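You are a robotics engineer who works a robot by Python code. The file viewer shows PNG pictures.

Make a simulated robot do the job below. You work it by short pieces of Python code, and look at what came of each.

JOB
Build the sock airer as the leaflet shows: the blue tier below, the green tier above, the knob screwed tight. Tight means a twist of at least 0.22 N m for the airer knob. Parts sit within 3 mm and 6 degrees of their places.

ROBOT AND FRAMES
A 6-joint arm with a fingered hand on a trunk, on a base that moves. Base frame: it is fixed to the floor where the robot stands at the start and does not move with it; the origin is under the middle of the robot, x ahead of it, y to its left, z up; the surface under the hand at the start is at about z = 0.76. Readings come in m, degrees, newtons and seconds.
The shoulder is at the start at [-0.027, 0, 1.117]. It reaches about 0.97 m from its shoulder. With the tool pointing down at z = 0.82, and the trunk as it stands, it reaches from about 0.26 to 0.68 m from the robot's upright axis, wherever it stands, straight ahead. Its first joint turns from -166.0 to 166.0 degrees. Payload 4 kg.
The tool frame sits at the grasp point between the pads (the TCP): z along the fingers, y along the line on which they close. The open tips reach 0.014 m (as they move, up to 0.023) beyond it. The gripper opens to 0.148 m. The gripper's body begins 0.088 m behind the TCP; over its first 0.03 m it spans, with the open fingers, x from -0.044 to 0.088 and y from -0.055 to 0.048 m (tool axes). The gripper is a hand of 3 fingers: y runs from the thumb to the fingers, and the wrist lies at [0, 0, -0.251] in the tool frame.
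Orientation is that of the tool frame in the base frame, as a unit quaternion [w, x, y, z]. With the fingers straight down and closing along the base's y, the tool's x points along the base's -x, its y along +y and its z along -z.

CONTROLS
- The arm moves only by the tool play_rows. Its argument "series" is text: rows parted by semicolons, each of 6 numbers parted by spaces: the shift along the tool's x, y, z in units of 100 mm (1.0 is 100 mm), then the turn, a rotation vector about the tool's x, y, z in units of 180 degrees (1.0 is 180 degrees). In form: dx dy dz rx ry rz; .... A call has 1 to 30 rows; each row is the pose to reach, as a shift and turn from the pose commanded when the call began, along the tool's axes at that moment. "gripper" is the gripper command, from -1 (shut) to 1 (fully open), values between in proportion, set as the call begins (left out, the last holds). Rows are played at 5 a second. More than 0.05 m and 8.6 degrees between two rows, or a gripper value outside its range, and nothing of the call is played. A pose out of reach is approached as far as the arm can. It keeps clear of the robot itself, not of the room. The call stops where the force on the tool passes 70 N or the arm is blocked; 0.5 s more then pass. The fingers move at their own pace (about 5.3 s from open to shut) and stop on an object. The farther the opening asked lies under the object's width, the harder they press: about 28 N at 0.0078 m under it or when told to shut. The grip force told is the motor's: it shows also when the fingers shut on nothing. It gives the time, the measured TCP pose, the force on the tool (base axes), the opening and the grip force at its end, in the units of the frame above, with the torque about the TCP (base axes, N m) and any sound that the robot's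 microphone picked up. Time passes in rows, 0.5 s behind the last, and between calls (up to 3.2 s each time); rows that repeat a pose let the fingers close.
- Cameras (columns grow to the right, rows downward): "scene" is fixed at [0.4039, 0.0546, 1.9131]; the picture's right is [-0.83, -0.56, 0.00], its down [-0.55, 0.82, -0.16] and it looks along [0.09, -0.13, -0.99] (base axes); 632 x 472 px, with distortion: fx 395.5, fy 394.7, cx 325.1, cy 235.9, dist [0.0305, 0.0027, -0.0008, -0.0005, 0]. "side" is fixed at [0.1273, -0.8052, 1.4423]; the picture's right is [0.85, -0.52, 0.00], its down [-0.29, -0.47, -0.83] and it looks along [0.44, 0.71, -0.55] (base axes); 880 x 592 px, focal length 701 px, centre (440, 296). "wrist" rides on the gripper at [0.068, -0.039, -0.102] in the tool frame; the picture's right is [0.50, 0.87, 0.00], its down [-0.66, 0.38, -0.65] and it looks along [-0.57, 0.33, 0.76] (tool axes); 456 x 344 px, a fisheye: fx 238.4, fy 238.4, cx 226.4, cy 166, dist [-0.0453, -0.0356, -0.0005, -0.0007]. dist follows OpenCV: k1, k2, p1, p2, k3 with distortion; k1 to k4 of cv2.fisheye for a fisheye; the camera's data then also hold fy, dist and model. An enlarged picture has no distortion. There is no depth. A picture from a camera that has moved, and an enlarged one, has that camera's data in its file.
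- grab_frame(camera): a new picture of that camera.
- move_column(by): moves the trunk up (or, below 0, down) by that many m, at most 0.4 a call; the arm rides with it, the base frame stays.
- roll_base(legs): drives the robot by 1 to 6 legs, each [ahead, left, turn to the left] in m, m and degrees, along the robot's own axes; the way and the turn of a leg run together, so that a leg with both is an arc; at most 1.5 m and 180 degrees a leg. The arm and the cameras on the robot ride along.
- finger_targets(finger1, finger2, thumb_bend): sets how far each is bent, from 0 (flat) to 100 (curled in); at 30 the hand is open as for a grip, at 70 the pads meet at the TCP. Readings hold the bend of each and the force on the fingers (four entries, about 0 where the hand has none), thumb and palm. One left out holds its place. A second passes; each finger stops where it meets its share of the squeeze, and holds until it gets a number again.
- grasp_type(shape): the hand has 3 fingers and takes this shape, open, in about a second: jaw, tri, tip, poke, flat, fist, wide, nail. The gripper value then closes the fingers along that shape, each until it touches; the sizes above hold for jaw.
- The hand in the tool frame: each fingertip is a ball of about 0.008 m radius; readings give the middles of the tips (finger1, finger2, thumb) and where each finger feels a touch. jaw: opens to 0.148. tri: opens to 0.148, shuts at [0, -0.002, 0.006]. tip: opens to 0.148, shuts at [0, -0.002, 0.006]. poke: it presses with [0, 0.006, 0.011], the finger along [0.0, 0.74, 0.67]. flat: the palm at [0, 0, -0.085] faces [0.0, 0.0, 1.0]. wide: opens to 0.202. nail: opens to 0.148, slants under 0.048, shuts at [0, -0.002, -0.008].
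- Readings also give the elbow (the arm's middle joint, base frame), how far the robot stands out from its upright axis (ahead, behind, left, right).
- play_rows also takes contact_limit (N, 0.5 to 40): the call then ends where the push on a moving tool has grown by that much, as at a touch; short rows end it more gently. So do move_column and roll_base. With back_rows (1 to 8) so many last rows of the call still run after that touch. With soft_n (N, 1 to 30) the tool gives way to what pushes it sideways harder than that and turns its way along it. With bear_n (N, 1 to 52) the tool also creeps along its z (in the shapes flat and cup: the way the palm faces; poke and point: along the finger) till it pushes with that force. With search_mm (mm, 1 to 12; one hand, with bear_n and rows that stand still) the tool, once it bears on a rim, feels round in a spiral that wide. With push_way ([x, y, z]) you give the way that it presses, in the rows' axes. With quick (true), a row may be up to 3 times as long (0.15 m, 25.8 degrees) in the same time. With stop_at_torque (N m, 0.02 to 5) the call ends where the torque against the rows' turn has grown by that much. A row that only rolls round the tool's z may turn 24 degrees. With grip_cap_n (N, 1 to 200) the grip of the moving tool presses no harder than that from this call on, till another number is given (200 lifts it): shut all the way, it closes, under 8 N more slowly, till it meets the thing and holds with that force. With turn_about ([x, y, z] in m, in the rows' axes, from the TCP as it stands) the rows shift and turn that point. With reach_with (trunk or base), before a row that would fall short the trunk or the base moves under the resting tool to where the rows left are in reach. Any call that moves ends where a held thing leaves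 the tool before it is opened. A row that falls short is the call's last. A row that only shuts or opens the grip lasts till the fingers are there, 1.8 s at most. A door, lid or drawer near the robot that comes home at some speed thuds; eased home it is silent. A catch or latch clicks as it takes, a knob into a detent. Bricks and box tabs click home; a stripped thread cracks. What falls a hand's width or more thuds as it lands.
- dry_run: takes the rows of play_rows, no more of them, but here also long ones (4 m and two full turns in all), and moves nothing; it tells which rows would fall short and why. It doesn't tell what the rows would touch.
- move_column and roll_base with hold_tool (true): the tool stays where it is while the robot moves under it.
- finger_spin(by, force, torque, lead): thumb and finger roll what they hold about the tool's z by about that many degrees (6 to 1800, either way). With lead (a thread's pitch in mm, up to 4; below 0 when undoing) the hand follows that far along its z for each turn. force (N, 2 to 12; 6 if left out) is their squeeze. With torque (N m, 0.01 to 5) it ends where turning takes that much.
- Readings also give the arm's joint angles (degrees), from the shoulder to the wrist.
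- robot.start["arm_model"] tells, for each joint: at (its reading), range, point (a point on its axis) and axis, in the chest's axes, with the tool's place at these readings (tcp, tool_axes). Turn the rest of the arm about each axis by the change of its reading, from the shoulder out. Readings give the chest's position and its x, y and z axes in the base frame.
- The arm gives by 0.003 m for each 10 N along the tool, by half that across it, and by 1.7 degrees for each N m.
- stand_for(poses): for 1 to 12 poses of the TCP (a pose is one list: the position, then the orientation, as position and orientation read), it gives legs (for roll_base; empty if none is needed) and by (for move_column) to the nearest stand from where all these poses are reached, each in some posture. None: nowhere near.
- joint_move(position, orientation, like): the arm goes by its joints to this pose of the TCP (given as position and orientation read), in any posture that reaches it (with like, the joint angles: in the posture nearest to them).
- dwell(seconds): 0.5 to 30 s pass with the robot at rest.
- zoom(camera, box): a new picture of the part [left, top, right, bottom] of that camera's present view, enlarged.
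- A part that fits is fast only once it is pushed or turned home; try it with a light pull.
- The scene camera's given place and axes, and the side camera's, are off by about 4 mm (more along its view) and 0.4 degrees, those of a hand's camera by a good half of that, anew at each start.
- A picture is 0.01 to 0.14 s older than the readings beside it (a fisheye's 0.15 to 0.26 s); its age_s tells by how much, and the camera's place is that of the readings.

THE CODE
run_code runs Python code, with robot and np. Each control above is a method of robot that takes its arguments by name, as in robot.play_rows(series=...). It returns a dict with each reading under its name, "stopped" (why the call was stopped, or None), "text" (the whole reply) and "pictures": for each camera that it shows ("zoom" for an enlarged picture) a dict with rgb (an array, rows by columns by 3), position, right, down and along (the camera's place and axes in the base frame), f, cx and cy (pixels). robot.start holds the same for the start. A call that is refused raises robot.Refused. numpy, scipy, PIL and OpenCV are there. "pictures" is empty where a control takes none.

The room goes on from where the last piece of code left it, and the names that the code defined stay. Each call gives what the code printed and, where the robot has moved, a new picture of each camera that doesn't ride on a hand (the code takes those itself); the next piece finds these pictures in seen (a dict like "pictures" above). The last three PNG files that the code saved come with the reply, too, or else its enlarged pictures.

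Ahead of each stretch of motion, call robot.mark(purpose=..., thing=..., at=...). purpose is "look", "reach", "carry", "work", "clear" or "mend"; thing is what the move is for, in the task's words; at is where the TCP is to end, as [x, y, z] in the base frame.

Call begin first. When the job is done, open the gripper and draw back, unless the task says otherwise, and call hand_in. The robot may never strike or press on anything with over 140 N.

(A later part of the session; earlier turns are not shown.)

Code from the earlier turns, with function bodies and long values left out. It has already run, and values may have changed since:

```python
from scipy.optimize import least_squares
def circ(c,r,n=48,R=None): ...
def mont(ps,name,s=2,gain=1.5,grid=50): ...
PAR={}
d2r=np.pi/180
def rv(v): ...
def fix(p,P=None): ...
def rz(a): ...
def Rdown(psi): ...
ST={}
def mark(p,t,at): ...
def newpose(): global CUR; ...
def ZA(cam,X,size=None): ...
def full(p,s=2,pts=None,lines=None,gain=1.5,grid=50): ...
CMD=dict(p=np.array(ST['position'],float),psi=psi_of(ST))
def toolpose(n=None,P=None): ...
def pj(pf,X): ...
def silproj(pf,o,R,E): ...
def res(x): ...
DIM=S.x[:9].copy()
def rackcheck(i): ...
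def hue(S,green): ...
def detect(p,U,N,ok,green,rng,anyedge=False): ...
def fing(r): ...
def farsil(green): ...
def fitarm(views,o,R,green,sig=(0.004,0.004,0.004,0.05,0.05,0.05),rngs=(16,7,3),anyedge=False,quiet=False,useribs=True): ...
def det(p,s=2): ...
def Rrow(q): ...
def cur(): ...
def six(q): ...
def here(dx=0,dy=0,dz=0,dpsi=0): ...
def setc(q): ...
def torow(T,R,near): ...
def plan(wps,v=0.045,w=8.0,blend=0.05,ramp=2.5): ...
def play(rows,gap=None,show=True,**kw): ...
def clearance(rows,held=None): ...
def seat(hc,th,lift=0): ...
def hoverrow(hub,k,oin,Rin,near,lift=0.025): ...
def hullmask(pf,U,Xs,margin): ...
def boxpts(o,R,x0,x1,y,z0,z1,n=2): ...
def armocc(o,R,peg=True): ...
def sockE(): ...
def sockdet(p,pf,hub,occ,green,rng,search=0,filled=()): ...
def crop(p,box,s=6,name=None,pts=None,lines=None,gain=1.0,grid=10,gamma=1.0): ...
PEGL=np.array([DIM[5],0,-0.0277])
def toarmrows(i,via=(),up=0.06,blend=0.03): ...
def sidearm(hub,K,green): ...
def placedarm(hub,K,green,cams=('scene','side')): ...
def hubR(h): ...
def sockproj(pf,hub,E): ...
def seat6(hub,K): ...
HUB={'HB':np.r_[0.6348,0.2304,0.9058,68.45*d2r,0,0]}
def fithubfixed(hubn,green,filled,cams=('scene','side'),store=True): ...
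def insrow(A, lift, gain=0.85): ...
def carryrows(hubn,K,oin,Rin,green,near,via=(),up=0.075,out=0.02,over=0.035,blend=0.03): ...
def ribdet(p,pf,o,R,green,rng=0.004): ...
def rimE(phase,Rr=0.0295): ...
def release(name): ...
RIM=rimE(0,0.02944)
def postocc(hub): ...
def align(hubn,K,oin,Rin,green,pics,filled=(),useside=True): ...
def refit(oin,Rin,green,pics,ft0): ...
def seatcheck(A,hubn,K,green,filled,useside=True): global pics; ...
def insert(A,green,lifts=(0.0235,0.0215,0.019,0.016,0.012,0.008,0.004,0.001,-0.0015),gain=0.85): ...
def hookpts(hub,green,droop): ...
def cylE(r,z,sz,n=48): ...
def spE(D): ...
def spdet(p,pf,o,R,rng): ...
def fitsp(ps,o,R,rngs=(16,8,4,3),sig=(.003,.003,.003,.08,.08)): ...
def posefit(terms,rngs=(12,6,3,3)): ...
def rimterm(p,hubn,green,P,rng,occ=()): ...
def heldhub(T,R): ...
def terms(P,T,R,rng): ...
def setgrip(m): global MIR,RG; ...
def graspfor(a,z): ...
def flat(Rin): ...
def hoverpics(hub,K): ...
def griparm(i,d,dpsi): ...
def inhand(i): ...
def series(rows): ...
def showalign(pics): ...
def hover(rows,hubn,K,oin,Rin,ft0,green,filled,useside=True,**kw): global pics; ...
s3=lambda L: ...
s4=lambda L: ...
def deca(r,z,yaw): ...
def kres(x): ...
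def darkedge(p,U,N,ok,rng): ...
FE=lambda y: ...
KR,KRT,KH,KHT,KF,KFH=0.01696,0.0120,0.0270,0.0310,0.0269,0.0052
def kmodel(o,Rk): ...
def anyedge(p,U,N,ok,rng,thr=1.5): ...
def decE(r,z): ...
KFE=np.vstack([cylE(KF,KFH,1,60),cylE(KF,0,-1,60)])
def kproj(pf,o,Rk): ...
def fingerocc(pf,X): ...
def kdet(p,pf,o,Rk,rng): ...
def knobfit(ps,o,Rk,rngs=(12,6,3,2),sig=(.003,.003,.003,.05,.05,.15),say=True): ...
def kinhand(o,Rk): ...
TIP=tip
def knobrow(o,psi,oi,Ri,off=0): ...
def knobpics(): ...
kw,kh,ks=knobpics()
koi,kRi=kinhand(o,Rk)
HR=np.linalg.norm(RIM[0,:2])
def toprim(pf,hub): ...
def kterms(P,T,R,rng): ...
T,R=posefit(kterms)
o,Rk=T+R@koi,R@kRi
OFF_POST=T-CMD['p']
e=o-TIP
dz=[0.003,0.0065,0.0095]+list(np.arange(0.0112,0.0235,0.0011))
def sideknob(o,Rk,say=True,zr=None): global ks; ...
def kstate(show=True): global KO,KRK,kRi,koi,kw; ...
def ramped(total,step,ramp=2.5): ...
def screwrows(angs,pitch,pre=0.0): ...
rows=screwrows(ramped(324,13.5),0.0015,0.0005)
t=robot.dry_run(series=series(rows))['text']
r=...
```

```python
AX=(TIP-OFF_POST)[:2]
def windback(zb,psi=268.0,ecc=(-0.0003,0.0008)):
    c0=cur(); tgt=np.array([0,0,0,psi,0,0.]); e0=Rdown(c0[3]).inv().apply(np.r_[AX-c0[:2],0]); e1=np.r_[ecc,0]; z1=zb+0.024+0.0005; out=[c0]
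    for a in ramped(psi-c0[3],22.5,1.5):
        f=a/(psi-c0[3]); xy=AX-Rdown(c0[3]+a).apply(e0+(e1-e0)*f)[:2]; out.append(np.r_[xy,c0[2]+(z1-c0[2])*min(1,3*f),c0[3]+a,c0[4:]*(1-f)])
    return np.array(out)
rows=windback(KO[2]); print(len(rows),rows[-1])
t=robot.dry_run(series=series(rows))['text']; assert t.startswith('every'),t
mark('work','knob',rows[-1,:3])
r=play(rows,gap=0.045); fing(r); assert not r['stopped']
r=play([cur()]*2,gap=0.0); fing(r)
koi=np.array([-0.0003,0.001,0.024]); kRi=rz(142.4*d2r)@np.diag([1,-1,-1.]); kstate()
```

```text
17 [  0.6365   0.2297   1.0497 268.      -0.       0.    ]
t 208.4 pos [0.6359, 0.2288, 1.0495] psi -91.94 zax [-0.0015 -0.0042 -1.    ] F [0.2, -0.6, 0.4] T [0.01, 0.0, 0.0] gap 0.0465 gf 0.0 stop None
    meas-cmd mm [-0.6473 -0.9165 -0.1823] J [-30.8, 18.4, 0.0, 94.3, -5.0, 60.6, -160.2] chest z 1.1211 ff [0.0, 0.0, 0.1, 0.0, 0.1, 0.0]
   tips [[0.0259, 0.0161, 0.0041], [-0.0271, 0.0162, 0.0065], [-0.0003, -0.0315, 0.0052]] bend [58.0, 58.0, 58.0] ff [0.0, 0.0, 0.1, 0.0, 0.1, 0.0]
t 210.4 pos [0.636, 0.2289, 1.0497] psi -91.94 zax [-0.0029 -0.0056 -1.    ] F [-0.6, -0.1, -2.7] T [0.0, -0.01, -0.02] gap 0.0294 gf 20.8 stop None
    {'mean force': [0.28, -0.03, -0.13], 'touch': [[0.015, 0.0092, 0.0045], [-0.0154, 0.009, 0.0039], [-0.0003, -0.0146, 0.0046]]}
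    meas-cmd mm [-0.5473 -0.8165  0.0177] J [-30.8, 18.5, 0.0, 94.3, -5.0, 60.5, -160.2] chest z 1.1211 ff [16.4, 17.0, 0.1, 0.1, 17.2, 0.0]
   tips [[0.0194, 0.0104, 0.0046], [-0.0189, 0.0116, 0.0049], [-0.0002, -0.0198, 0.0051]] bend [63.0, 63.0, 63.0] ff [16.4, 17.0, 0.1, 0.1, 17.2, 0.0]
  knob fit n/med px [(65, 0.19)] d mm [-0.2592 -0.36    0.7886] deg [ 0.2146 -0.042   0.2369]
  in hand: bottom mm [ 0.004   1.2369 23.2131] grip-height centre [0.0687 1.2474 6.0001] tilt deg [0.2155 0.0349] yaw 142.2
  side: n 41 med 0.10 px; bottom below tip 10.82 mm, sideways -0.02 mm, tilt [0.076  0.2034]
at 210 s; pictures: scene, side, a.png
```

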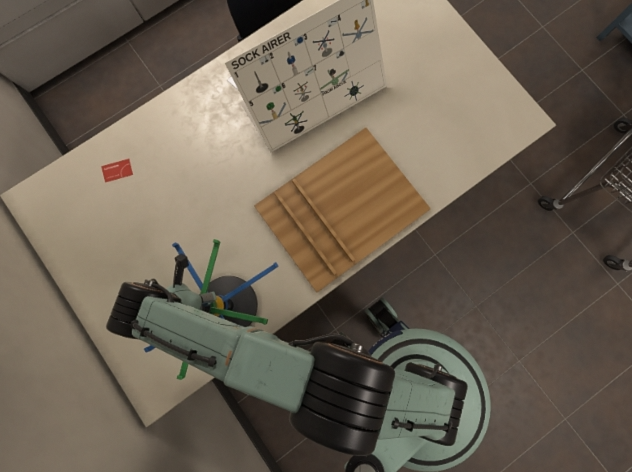

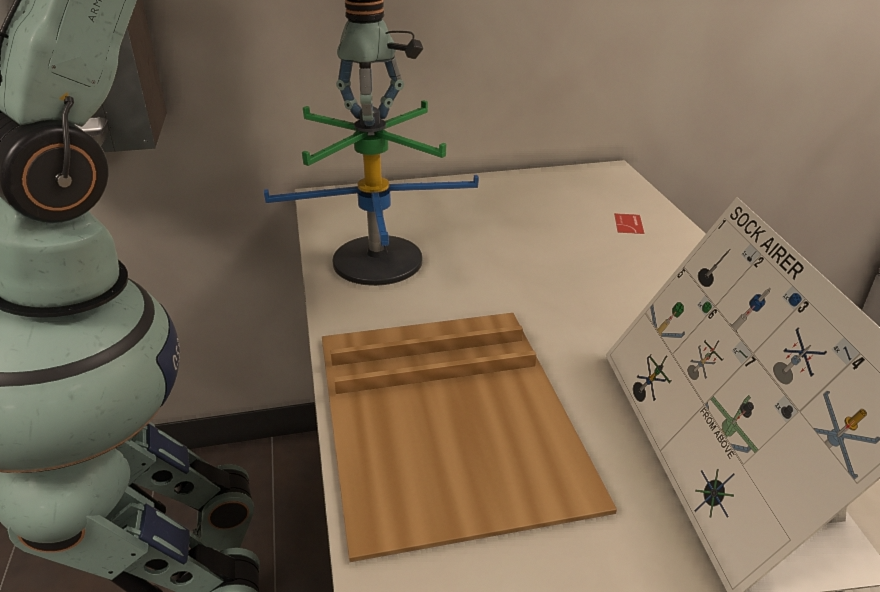

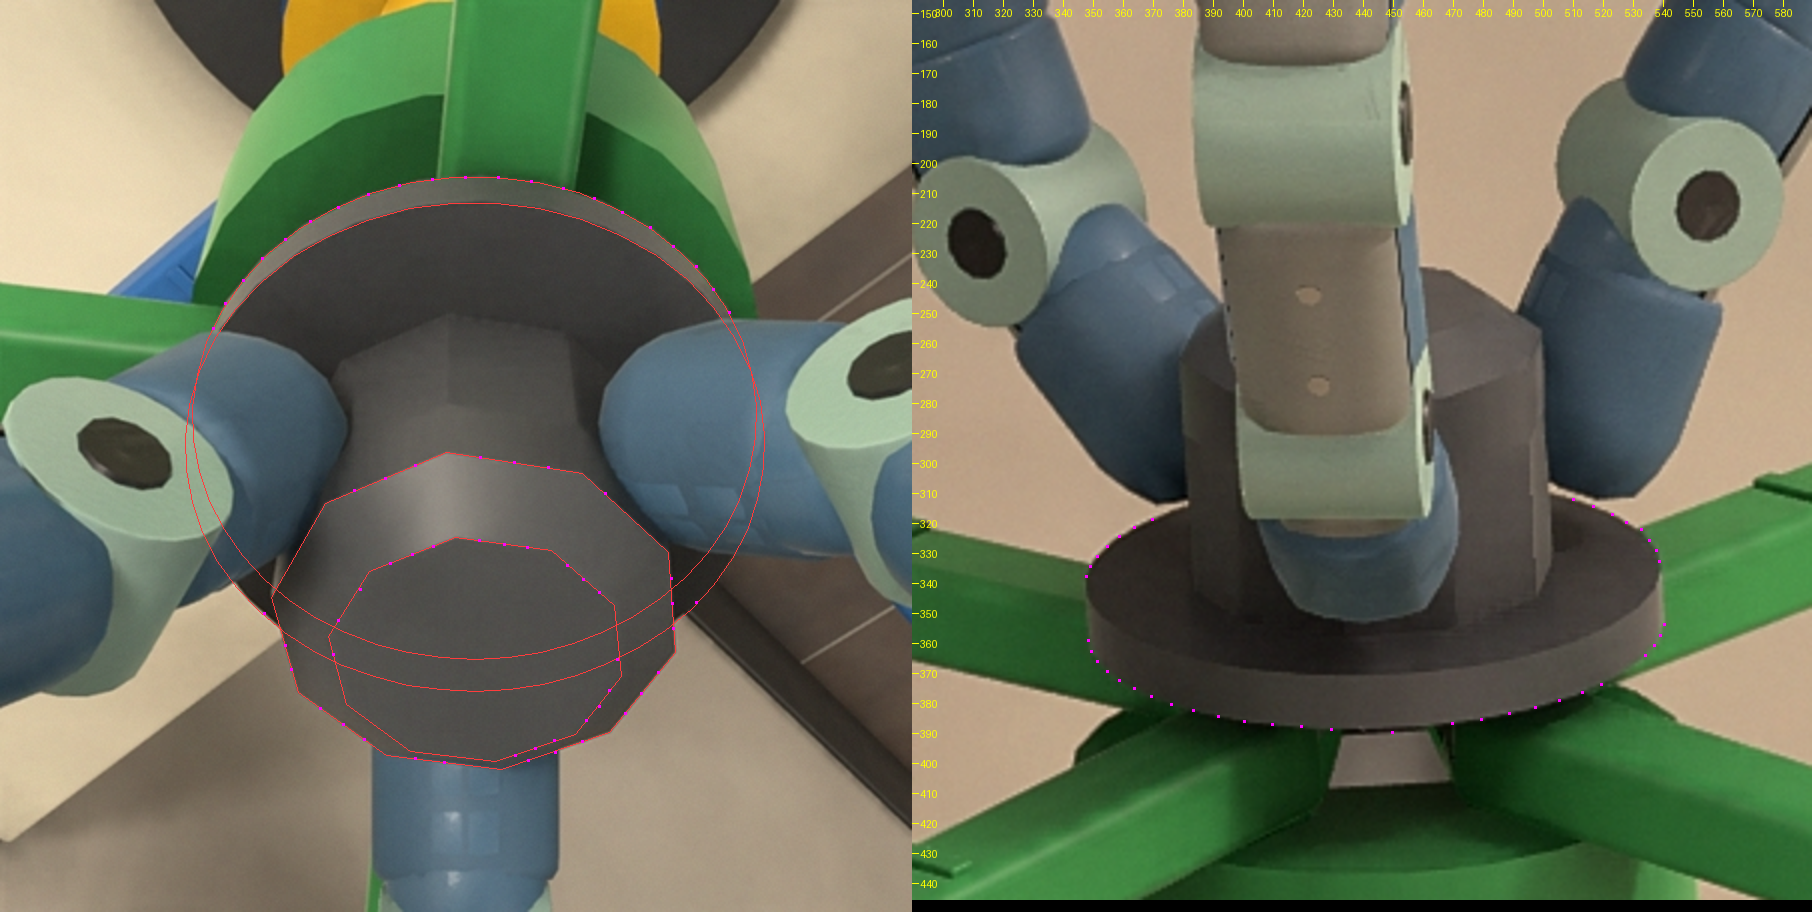

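```python
def stroke(rows,tq):
    t=robot.dry_run(series=series(rows))['text']; assert t.startswith('every'),t
    mark('work','knob',rows[-1,:3]); r=play(rows,stop_at_torque=tq); fing(r); return r
rows=screwrows(ramped(324,19,2),0.00125,0.0013); print(len(rows))
r=stroke(rows,0.15); kstate(); print(cur())
```

```text
19
t 214.6 pos [0.6369, 0.2288, 1.0471] psi -55.95 zax [ 0.0028  0.0053 -1.    ] F [-1.8, 0.8, 0.4] T [-0.02, 0.01, 0.0] gap 0.0296 gf 20.1 stop None
    {'touch': [[0.0143, 0.0098, 0.005], [-0.0144, 0.0091, 0.0034], [0.0001, -0.0149, 0.0041]]}
    meas-cmd mm [ 0.5658 -1.6506 -0.1573] J [-30.7, 18.4, 0.0, 94.7, -4.6, 59.9, 163.4] chest z 1.1211 ff [16.9, 19.3, 0.0, 0.0, 17.7, 0.0]
   tips [[0.0194, 0.0104, 0.0046], [-0.0189, 0.0116, 0.0049], [-0.0002, -0.0198, 0.0051]] bend [63.0, 63.0, 63.0] ff [16.9, 19.3, 0.0, 0.0, 17.7, 0.0]
  knob fit n/med px [(69, 0.16)] d mm [ 0.0717 -0.0115  0.1544] deg [-0.422  -0.0051  0.6608]
  in hand: bottom mm [ 0.1634  1.2565 23.0589] grip-height centre [0.1233 1.1974 6.0001] tilt deg [-0.1345 -0.1986] yaw 141.5
  side: n 36 med 0.11 px; bottom below tip 11.92 mm, sideways -0.02 mm, tilt [0.126  0.1324]
[  0.6363   0.2305   1.0473 -56.      -0.       0.    ]
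at 215 s; pictures: scene, side, a.png
```

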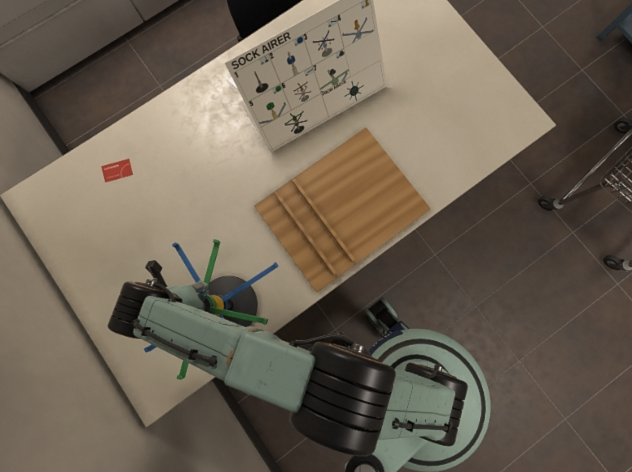

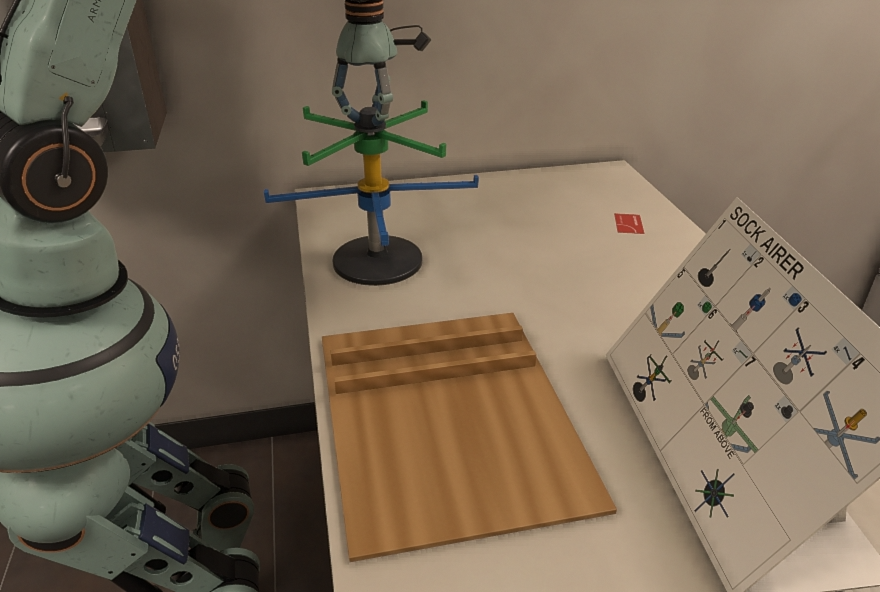

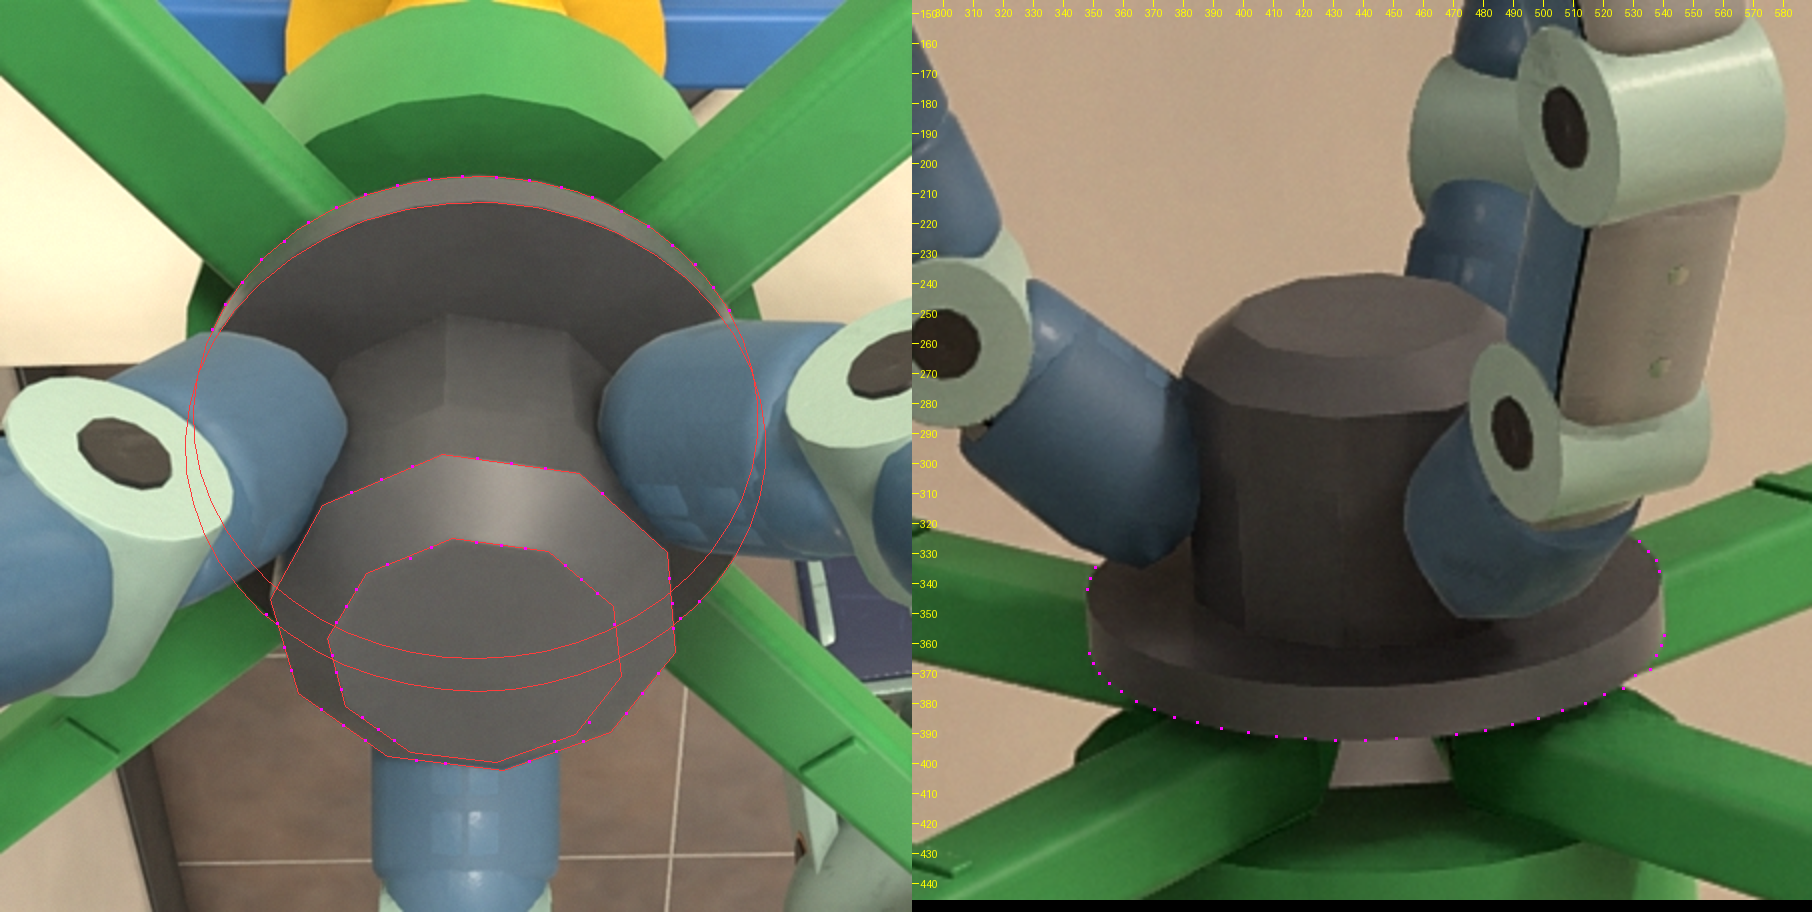

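```python
def cycle(step,tq,total=324,pre=0.002,psi=268.0):
    global koi
    rows=windback(KO[2],psi); t=robot.dry_run(series=series(rows))['text']; assert t.startswith('every'),t
    mark('work','knob',rows[-1,:3]); r=play(rows,gap=0.045); assert not r['stopped'] and max(r['finger forces'])<0.6
    koi=np.array([-0.0001,0.001,0.0232]); a=ramped(total,step,2)
    rows=np.vstack([cur(),screwrows(a,0.00125,pre)]); print(len(rows)); global LASTROWS; LASTROWS=rows
    mark('work','knob',rows[-1,:3]); r=play(rows,gap=0.0,stop_at_torque=tq); fing(r); return r
r=cycle(13,0.15); kstate(); print(cur())
```

```text
t 219.1 pos [0.637, 0.2274, 1.0505] psi -92.11 zax [-0.0014  0.0014 -1.    ] F [-0.8, 0.4, -0.1] T [-0.01, 0.01, -0.01] gap 0.0457 gf 0.1 stop None
    meas-cmd mm [ 0.4527 -2.3165  1.9172] J [-30.6, 18.4, 0.0, 94.2, -4.5, 60.7, -160.5] chest z 1.1211 ff [0.0, 0.0, 0.0, 0.1, 0.1, 0.1]
28
t 226.4 pos [0.6367, 0.2285, 1.0477] psi -55.79 zax [-0.0018  0.0009 -1.    ] F [-0.9, 0.1, 2.4] T [0.05, 0.01, 0.03] gap 0.0305 gf 14.7 stop None
    {'touch': [[0.0142, 0.0085, 0.0053], [-0.0161, 0.0095, 0.0048], [0.0002, -0.0161, 0.0041]]}
    meas-cmd mm [ 0.2636 -1.8276  2.2422] J [-30.6, 18.6, 0.0, 94.4, -4.5, 60.2, 163.3] chest z 1.1211 ff [12.4, 14.1, 0.1, 0.0, 12.3, 0.0]
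   tips [[0.019, 0.0105, 0.005], [-0.0203, 0.0108, 0.0051], [-0.0004, -0.0213, 0.0047]] bend [63.0, 62.0, 62.0] ff [12.4, 14.1, 0.1, 0.0, 12.3, 0.0]
  knob fit n/med px [(72, 0.2)] d mm [-0.454   0.3405 -0.9091] deg [ 0.059  -0.2896  0.1211]
  in hand: bottom mm [-0.5991  1.0979 24.1103] grip-height centre [-0.6776  1.1214  6.0002] tilt deg [-0.2485  0.0744] yaw 141.4
  side: n 35 med 0.09 px; bottom below tip 13.06 mm, sideways -0.04 mm, tilt [0.0797 0.2486]
[  0.6364   0.2303   1.0455 -56.      -0.       0.    ]
at 226 s; pictures: scene, side, a.png
```

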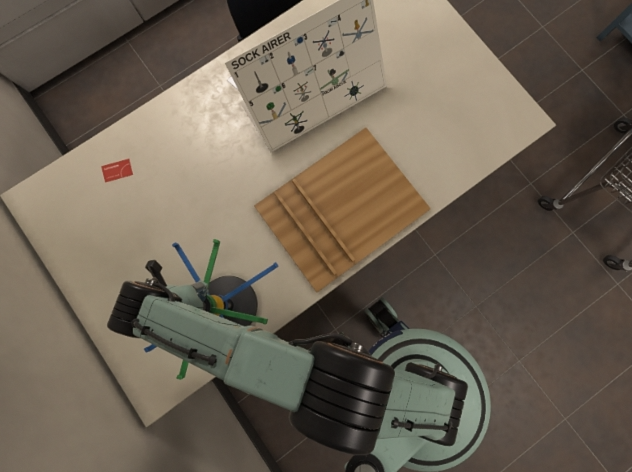

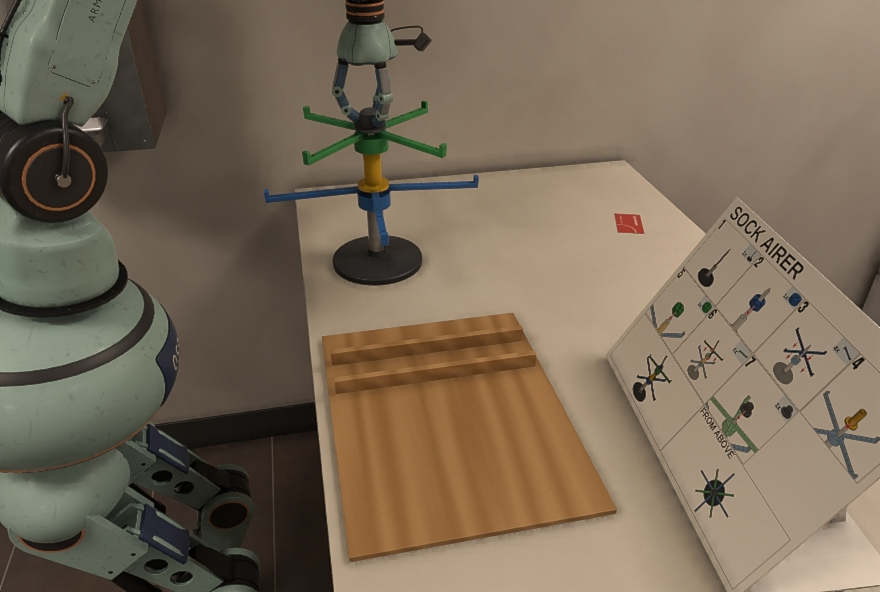

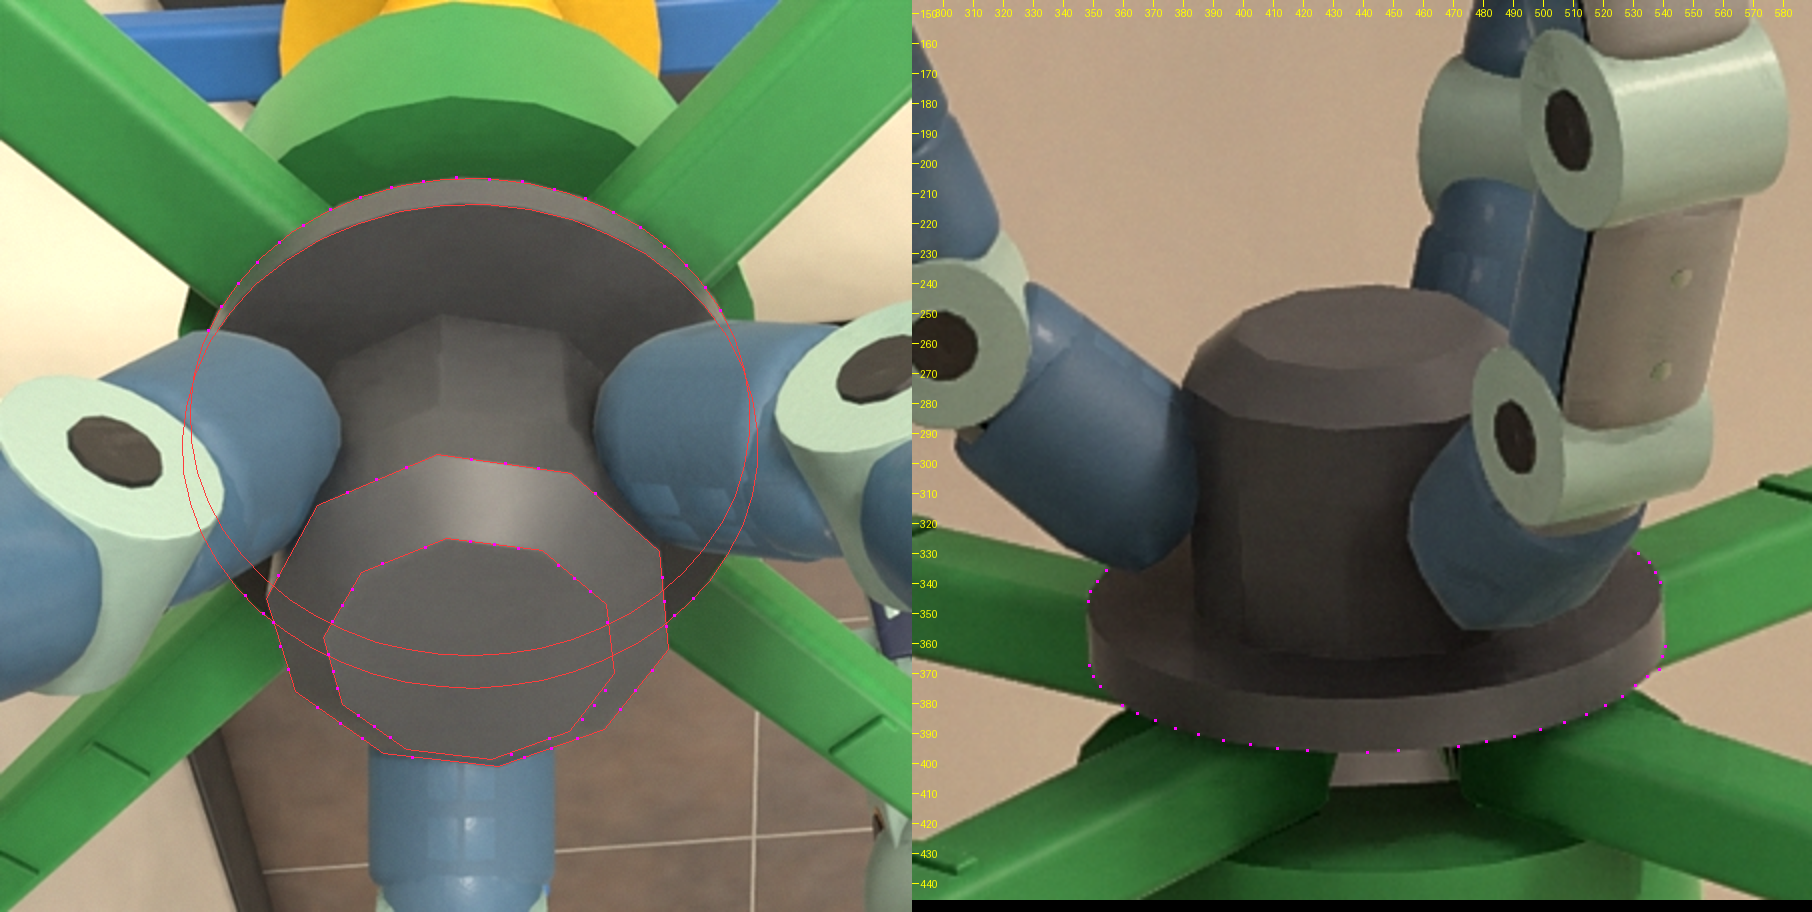

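```python
print(DIM,PEGL, PAR['post'][3]/d2r, HUB['HB'][:3],HUB['HB'][3:]/d2r)
s1=ZA('side',TIP+[0,0,-0.05],230); s2=ZA('scene',TIP+[0,0,-0.05],200)
mont([full(s1,s=1),full(s2,s=1)],'a.png')
```

```text
[ 0.0058  0.0001 -0.0097  0.0015 -0.0478 -0.0416 -0.0277  0.005   0.0037] [-0.0416  0.     -0.0277] 68.8250803727338 [0.6356 0.2289 0.9058] [68.3995  0.      0.    ]
at 226 s; pictures: a.png
```

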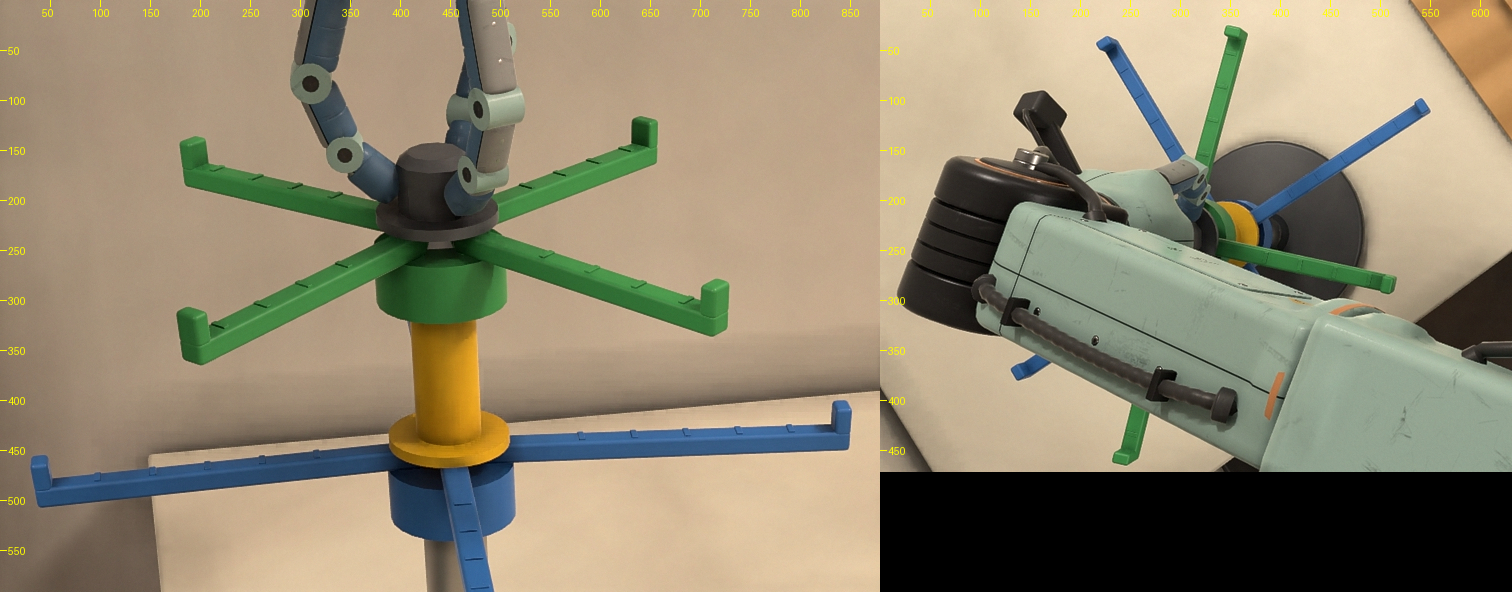

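```python
def placed2(hub,K,green,cams=('scene','side'),say=True):
    """peg and yaw of a fitted arm against its ideal place"""
    o0,R0=seat(hub,hub[3]+K*np.pi/2); piv=np.array([DIM[5],0,-0.0097]); hw,zt,zb,rho=DIM[:4]
    E=np.array([[x,sy*(hw-rho),z,0,sy,0,0,0,sz,rho,0] for sy in(-1,1) for sz,z in((1,zt-rho),(-1,zb+rho)) for x in np.linspace(-0.02,0.078 if green else 0.112,40)])
    ps=[ZA(c,o0+R0@[0.035,0,0]) for c in cams]; x=np.zeros(4); sig=np.array([.001,.001,.04,.05])
    def pose(x): R=R0@rv([0,x[2],x[3]]); return o0+R0@(piv+[0,x[0],x[1]])-R@piv,R
    for rng in (24,10,4,3):
        D=[]
        for p in ps:
            pf=fix(p); U,N,ok=silproj(pf,*pose(x),E); Q,ok=detect(p,U,N,ok,green,rng); D.append((pf,E[ok],Q[ok],N[ok])); p['_det']=Q[ok]
        if not sum(len(d[1]) for d in D): print('arm',K,'hidden'); return x,ps
        S=least_squares(lambda x:np.r_[np.concatenate([((silproj(pf,*pose(x),E_)[0]-Q)*N).sum(1)/.5 for pf,E_,Q,N in D if len(E_)]),x/sig],x,x_scale=sig,loss='soft_l1'); x=S.x
    if say: print('green' if green else 'blue ','%4.0f'%((hub[3]/d2r+90*K)%360),'n',[len(d[1]) for d in D],'peg across/up mm',np.round(x[:2]*1e3,2),'droop, yaw',np.round(x[2:]/d2r,2),'med %.2f'%np.median(np.abs(S.fun)))
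    return x,ps
HGI=np.r_[TIP[:2],1.0118,113.0*d2r,0,0]; HBI=np.r_[TIP[:2],0.9058,68.0*d2r,0,0]
for K in range(4): placed2(HGI,K,1)
for K in range(4): placed2(HBI,K,0)
```

```text
green  113 n [16, 79] peg across/up mm [-0.98  0.77] droop, yaw [ 2.12 -0.82] med 0.31
green  203 n [74, 76] peg across/up mm [-0.64  0.85] droop, yaw [ 2.09 -0.9 ] med 0.43
green  293 n [72, 79] peg across/up mm [-0.2   0.74] droop, yaw [ 2.42 -0.9 ] med 0.20
green   23 n [5, 77] peg across/up mm [ 2.47 -0.78] droop, yaw [4.21 2.5 ] med 0.29
blue    68 n [6, 2] peg across/up mm [ 5.05 -0.1 ] droop, yaw [-0.43 -1.68] med 0.27
blue   158 n [2, 80] peg across/up mm [6.98 3.62] droop, yaw [0.14 4.02] med 0.78
blue   248 n [80, 48] peg across/up mm [ 0.39 -0.63] droop, yaw [12.83  1.16] med 1.22
blue   338 n [60, 80] peg across/up mm [-0.47  0.32] droop, yaw [ 2.17 -0.15] med 0.20
at 226 s; pictures: 537_zoom.png, 538_zoom.png, 539_zoom.png
```

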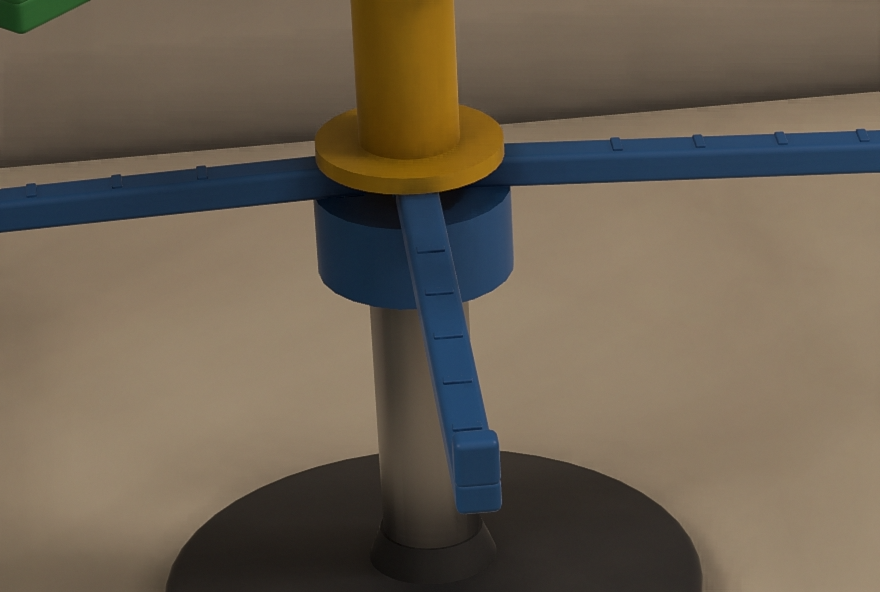

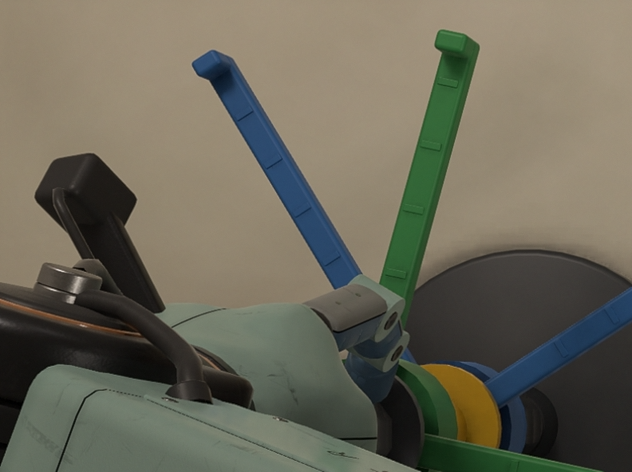

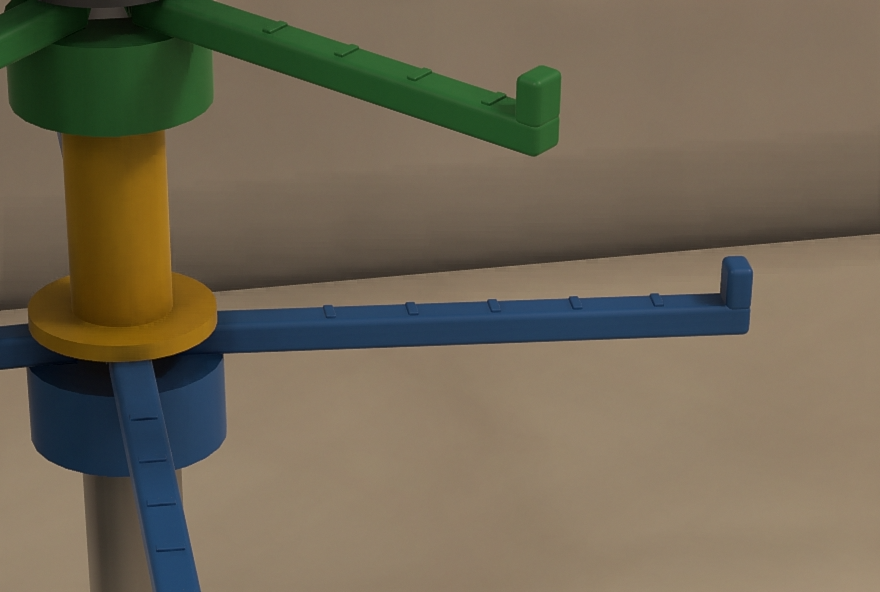

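```python
r=cycle(6.7,0.13,total=180,pre=0.0025); print(r['text'][:600]); kstate(); print(cur())
```

```text
t 230.9 pos [0.6378, 0.2281, 1.0464] psi -91.78 zax [-0.0014  0.0014 -1.    ] F [-0.5, -0.1, 0.8] T [0.03, 0.0, -0.01] gap 0.0442 gf 0.0 stop None
    meas-cmd mm [ 1.2527 -1.6165 -1.0361] J [-30.5, 18.6, 0.0, 94.4, -4.6, 60.3, -160.9] chest z 1.1211 ff [0.1, 0.1, 0.1, 0.1, 0.0, 0.0]
30
t 238.2 pos [0.6339, 0.2291, 1.0461] psi 88.22 zax [-0.0014  0.0014 -1.    ] F [-5.7, 1.0, 3.8] T [-0.02, 0.08, -0.01] gap 0.0281 gf 19.9 stop None
    {'touch': [[0.014, 0.0096, 0.0048], [-0.0149, 0.0104, 0.0052], [0.0011, -0.0147, 0.0057]]}
    meas-cmd mm [-0.6555 -0.8861  1.7889] J [-30.7, 18.4, 0.0, 95.1, -4.6, 59.9, 19.5] chest z 1.1227 ff [19.5, 18.2, 0.1, 0.1, 20.6, 0.0]
   tips [[0.0185, 0.0104, 0.0049], [-0.0202, 0.0109, 0.0048], [-0.0001, -0.0188, 0.0062]] bend [63.0, 62.0, 63.0] ff [19.5, 18.2, 0.1, 0.1, 20.6, 0.0]
t: 238.2
position: [0.6339, 0.2291, 1.0461]
orientation: [-0.001, 0.718, 0.696, 0.0]
ft_force: [-5.7, 1.0, 3.8]
wrist_torque: [-0.02, 0.08, -0.01]
finger_gap: 0.0281
gripper_force: 19.9
shape: jaw
bend: [63.0, 62.0, 63.0]
finger forces: [19.5, 18.2, 0.1, 0.1, 20.6, 0.0]
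fingertips: [[0.0185, 0.0104, 0.0049], [-0.0202, 0.0109, 0.0048], [-0.0001, -0.0188, 0.0062]]
touch: [[0.014, 0.0096, 0.0048], [-0.0149, 0.0104, 0.0052], [0.0011, -0.0147, 0.0057]]
joint angles: [-30.7, 18.4, 0.0, 95.1, -4.6, 59.9, 19.5]
elbow: [0.3299, 0.1333, 1.4369]
joints allow a turn about the tool's z of: [150.0, -190.0]

  knob fit n/med px [(68, 0.11)] d mm [1.3    0.064  0.3606] deg [-0.1561 -0.1541  0.26  ]
  in hand: bottom mm [-0.0411  2.3452 22.8338] grip-height centre [-0.0694  2.3207  6.    ] tilt deg [-0.0963 -0.0834] yaw 141.1
  side: n 30 med 0.16 px; bottom below tip 13.74 mm, sideways -0.01 mm, tilt [0.1147 0.3602]
[ 0.6346  0.23    1.0443 88.     -0.      0.    ]
at 238 s; pictures: scene, side, a.png
```

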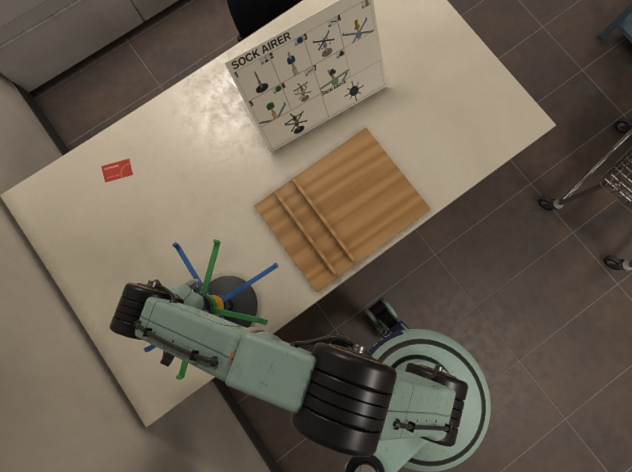

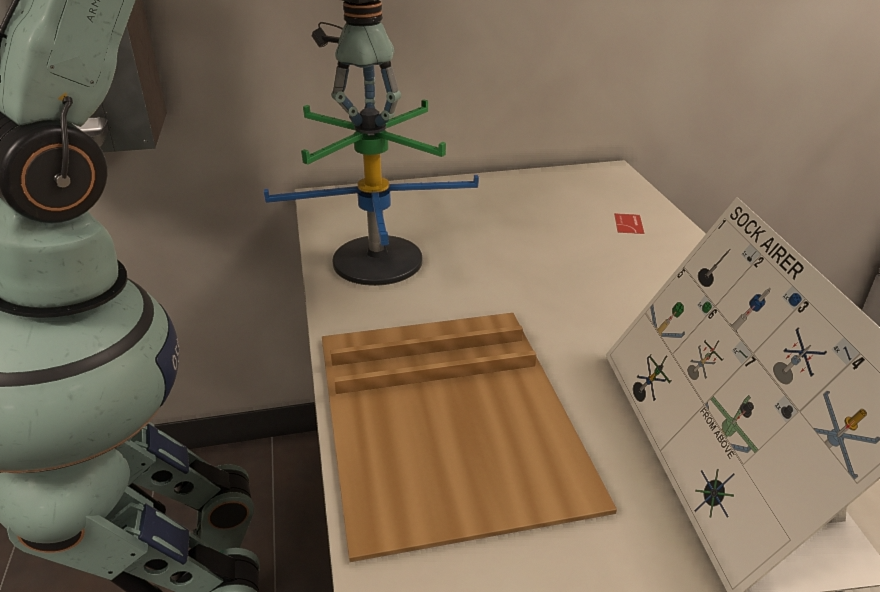

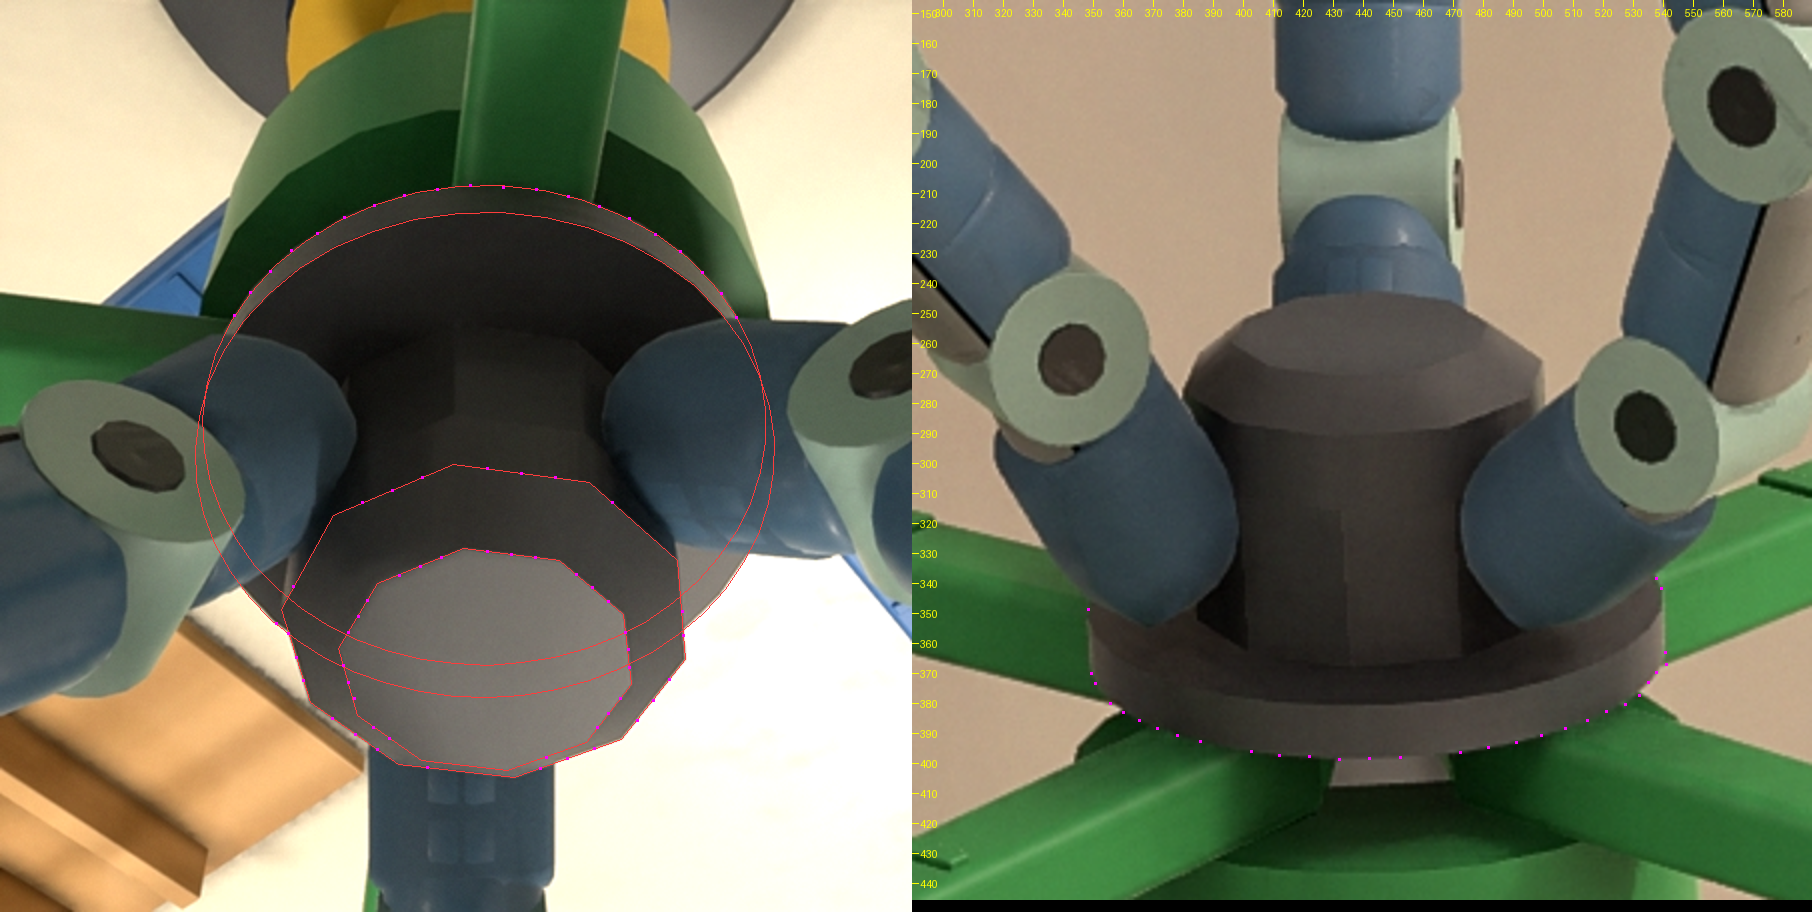

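```python
def screwrows2(angs,pitch,shift=(0,0,0),n=3):
    c0=cur(); c=np.r_[AX,c0[2]]; out=[]
    for i,a in enumerate(angs): out.append(np.r_[c+rz(-a*d2r)@(c0[:3]+min(1,(i+1)/n)*np.array(shift)-c)-[0,0,pitch*a/360],c0[3]-a,c0[4:]])
    return np.array(out)
rows=screwrows2(ramped(144,6,2),0.00125,(-0.0011,0.0002,0)); LASTROWS=np.vstack([cur(),rows]); print(len(rows))
r=stroke(rows,0.13); kstate(); print(cur())
```

```text
26
t 243.7 pos [0.6389, 0.2307, 1.0441] psi -55.79 zax [ 0.0036  0.0026 -1.    ] F [1.9, 2.4, 2.5] T [0.03, -0.01, 0.04] gap 0.0275 gf 20.4 stop None
    {'touch': [[0.0152, 0.01, 0.005], [-0.0157, 0.0115, 0.0059], [-0.0008, -0.0147, 0.005]]}
    meas-cmd mm [ 1.1953 -0.5829  0.2889] J [-30.8, 18.7, 0.0, 94.7, -4.7, 59.5, 163.6] chest z 1.1213 ff [21.0, 20.1, 0.1, 0.0, 18.2, 0.0]
   tips [[0.02, 0.0118, 0.0053], [-0.0195, 0.0112, 0.005], [0.0002, -0.0188, 0.0051]] bend [63.0, 62.0, 64.0] ff [21.0, 20.1, 0.1, 0.0, 18.2, 0.0]
  knob fit n/med px [(70, 0.16)] d mm [-0.8397 -0.1356  0.0236] deg [0.1359 0.188  1.7087]
  in hand: bottom mm [-0.4714  3.1394 22.8041] grip-height centre [-0.4335  3.093   6.0001] tilt deg [ 0.1293 -0.1581] yaw 139.4
  side: n 33 med 0.19 px; bottom below tip 14.22 mm, sideways -0.04 mm, tilt [0.0973 0.3435]
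[  0.6377   0.2313   1.0438 -56.      -0.       0.    ]
at 244 s; pictures: scene, side, a.png
```

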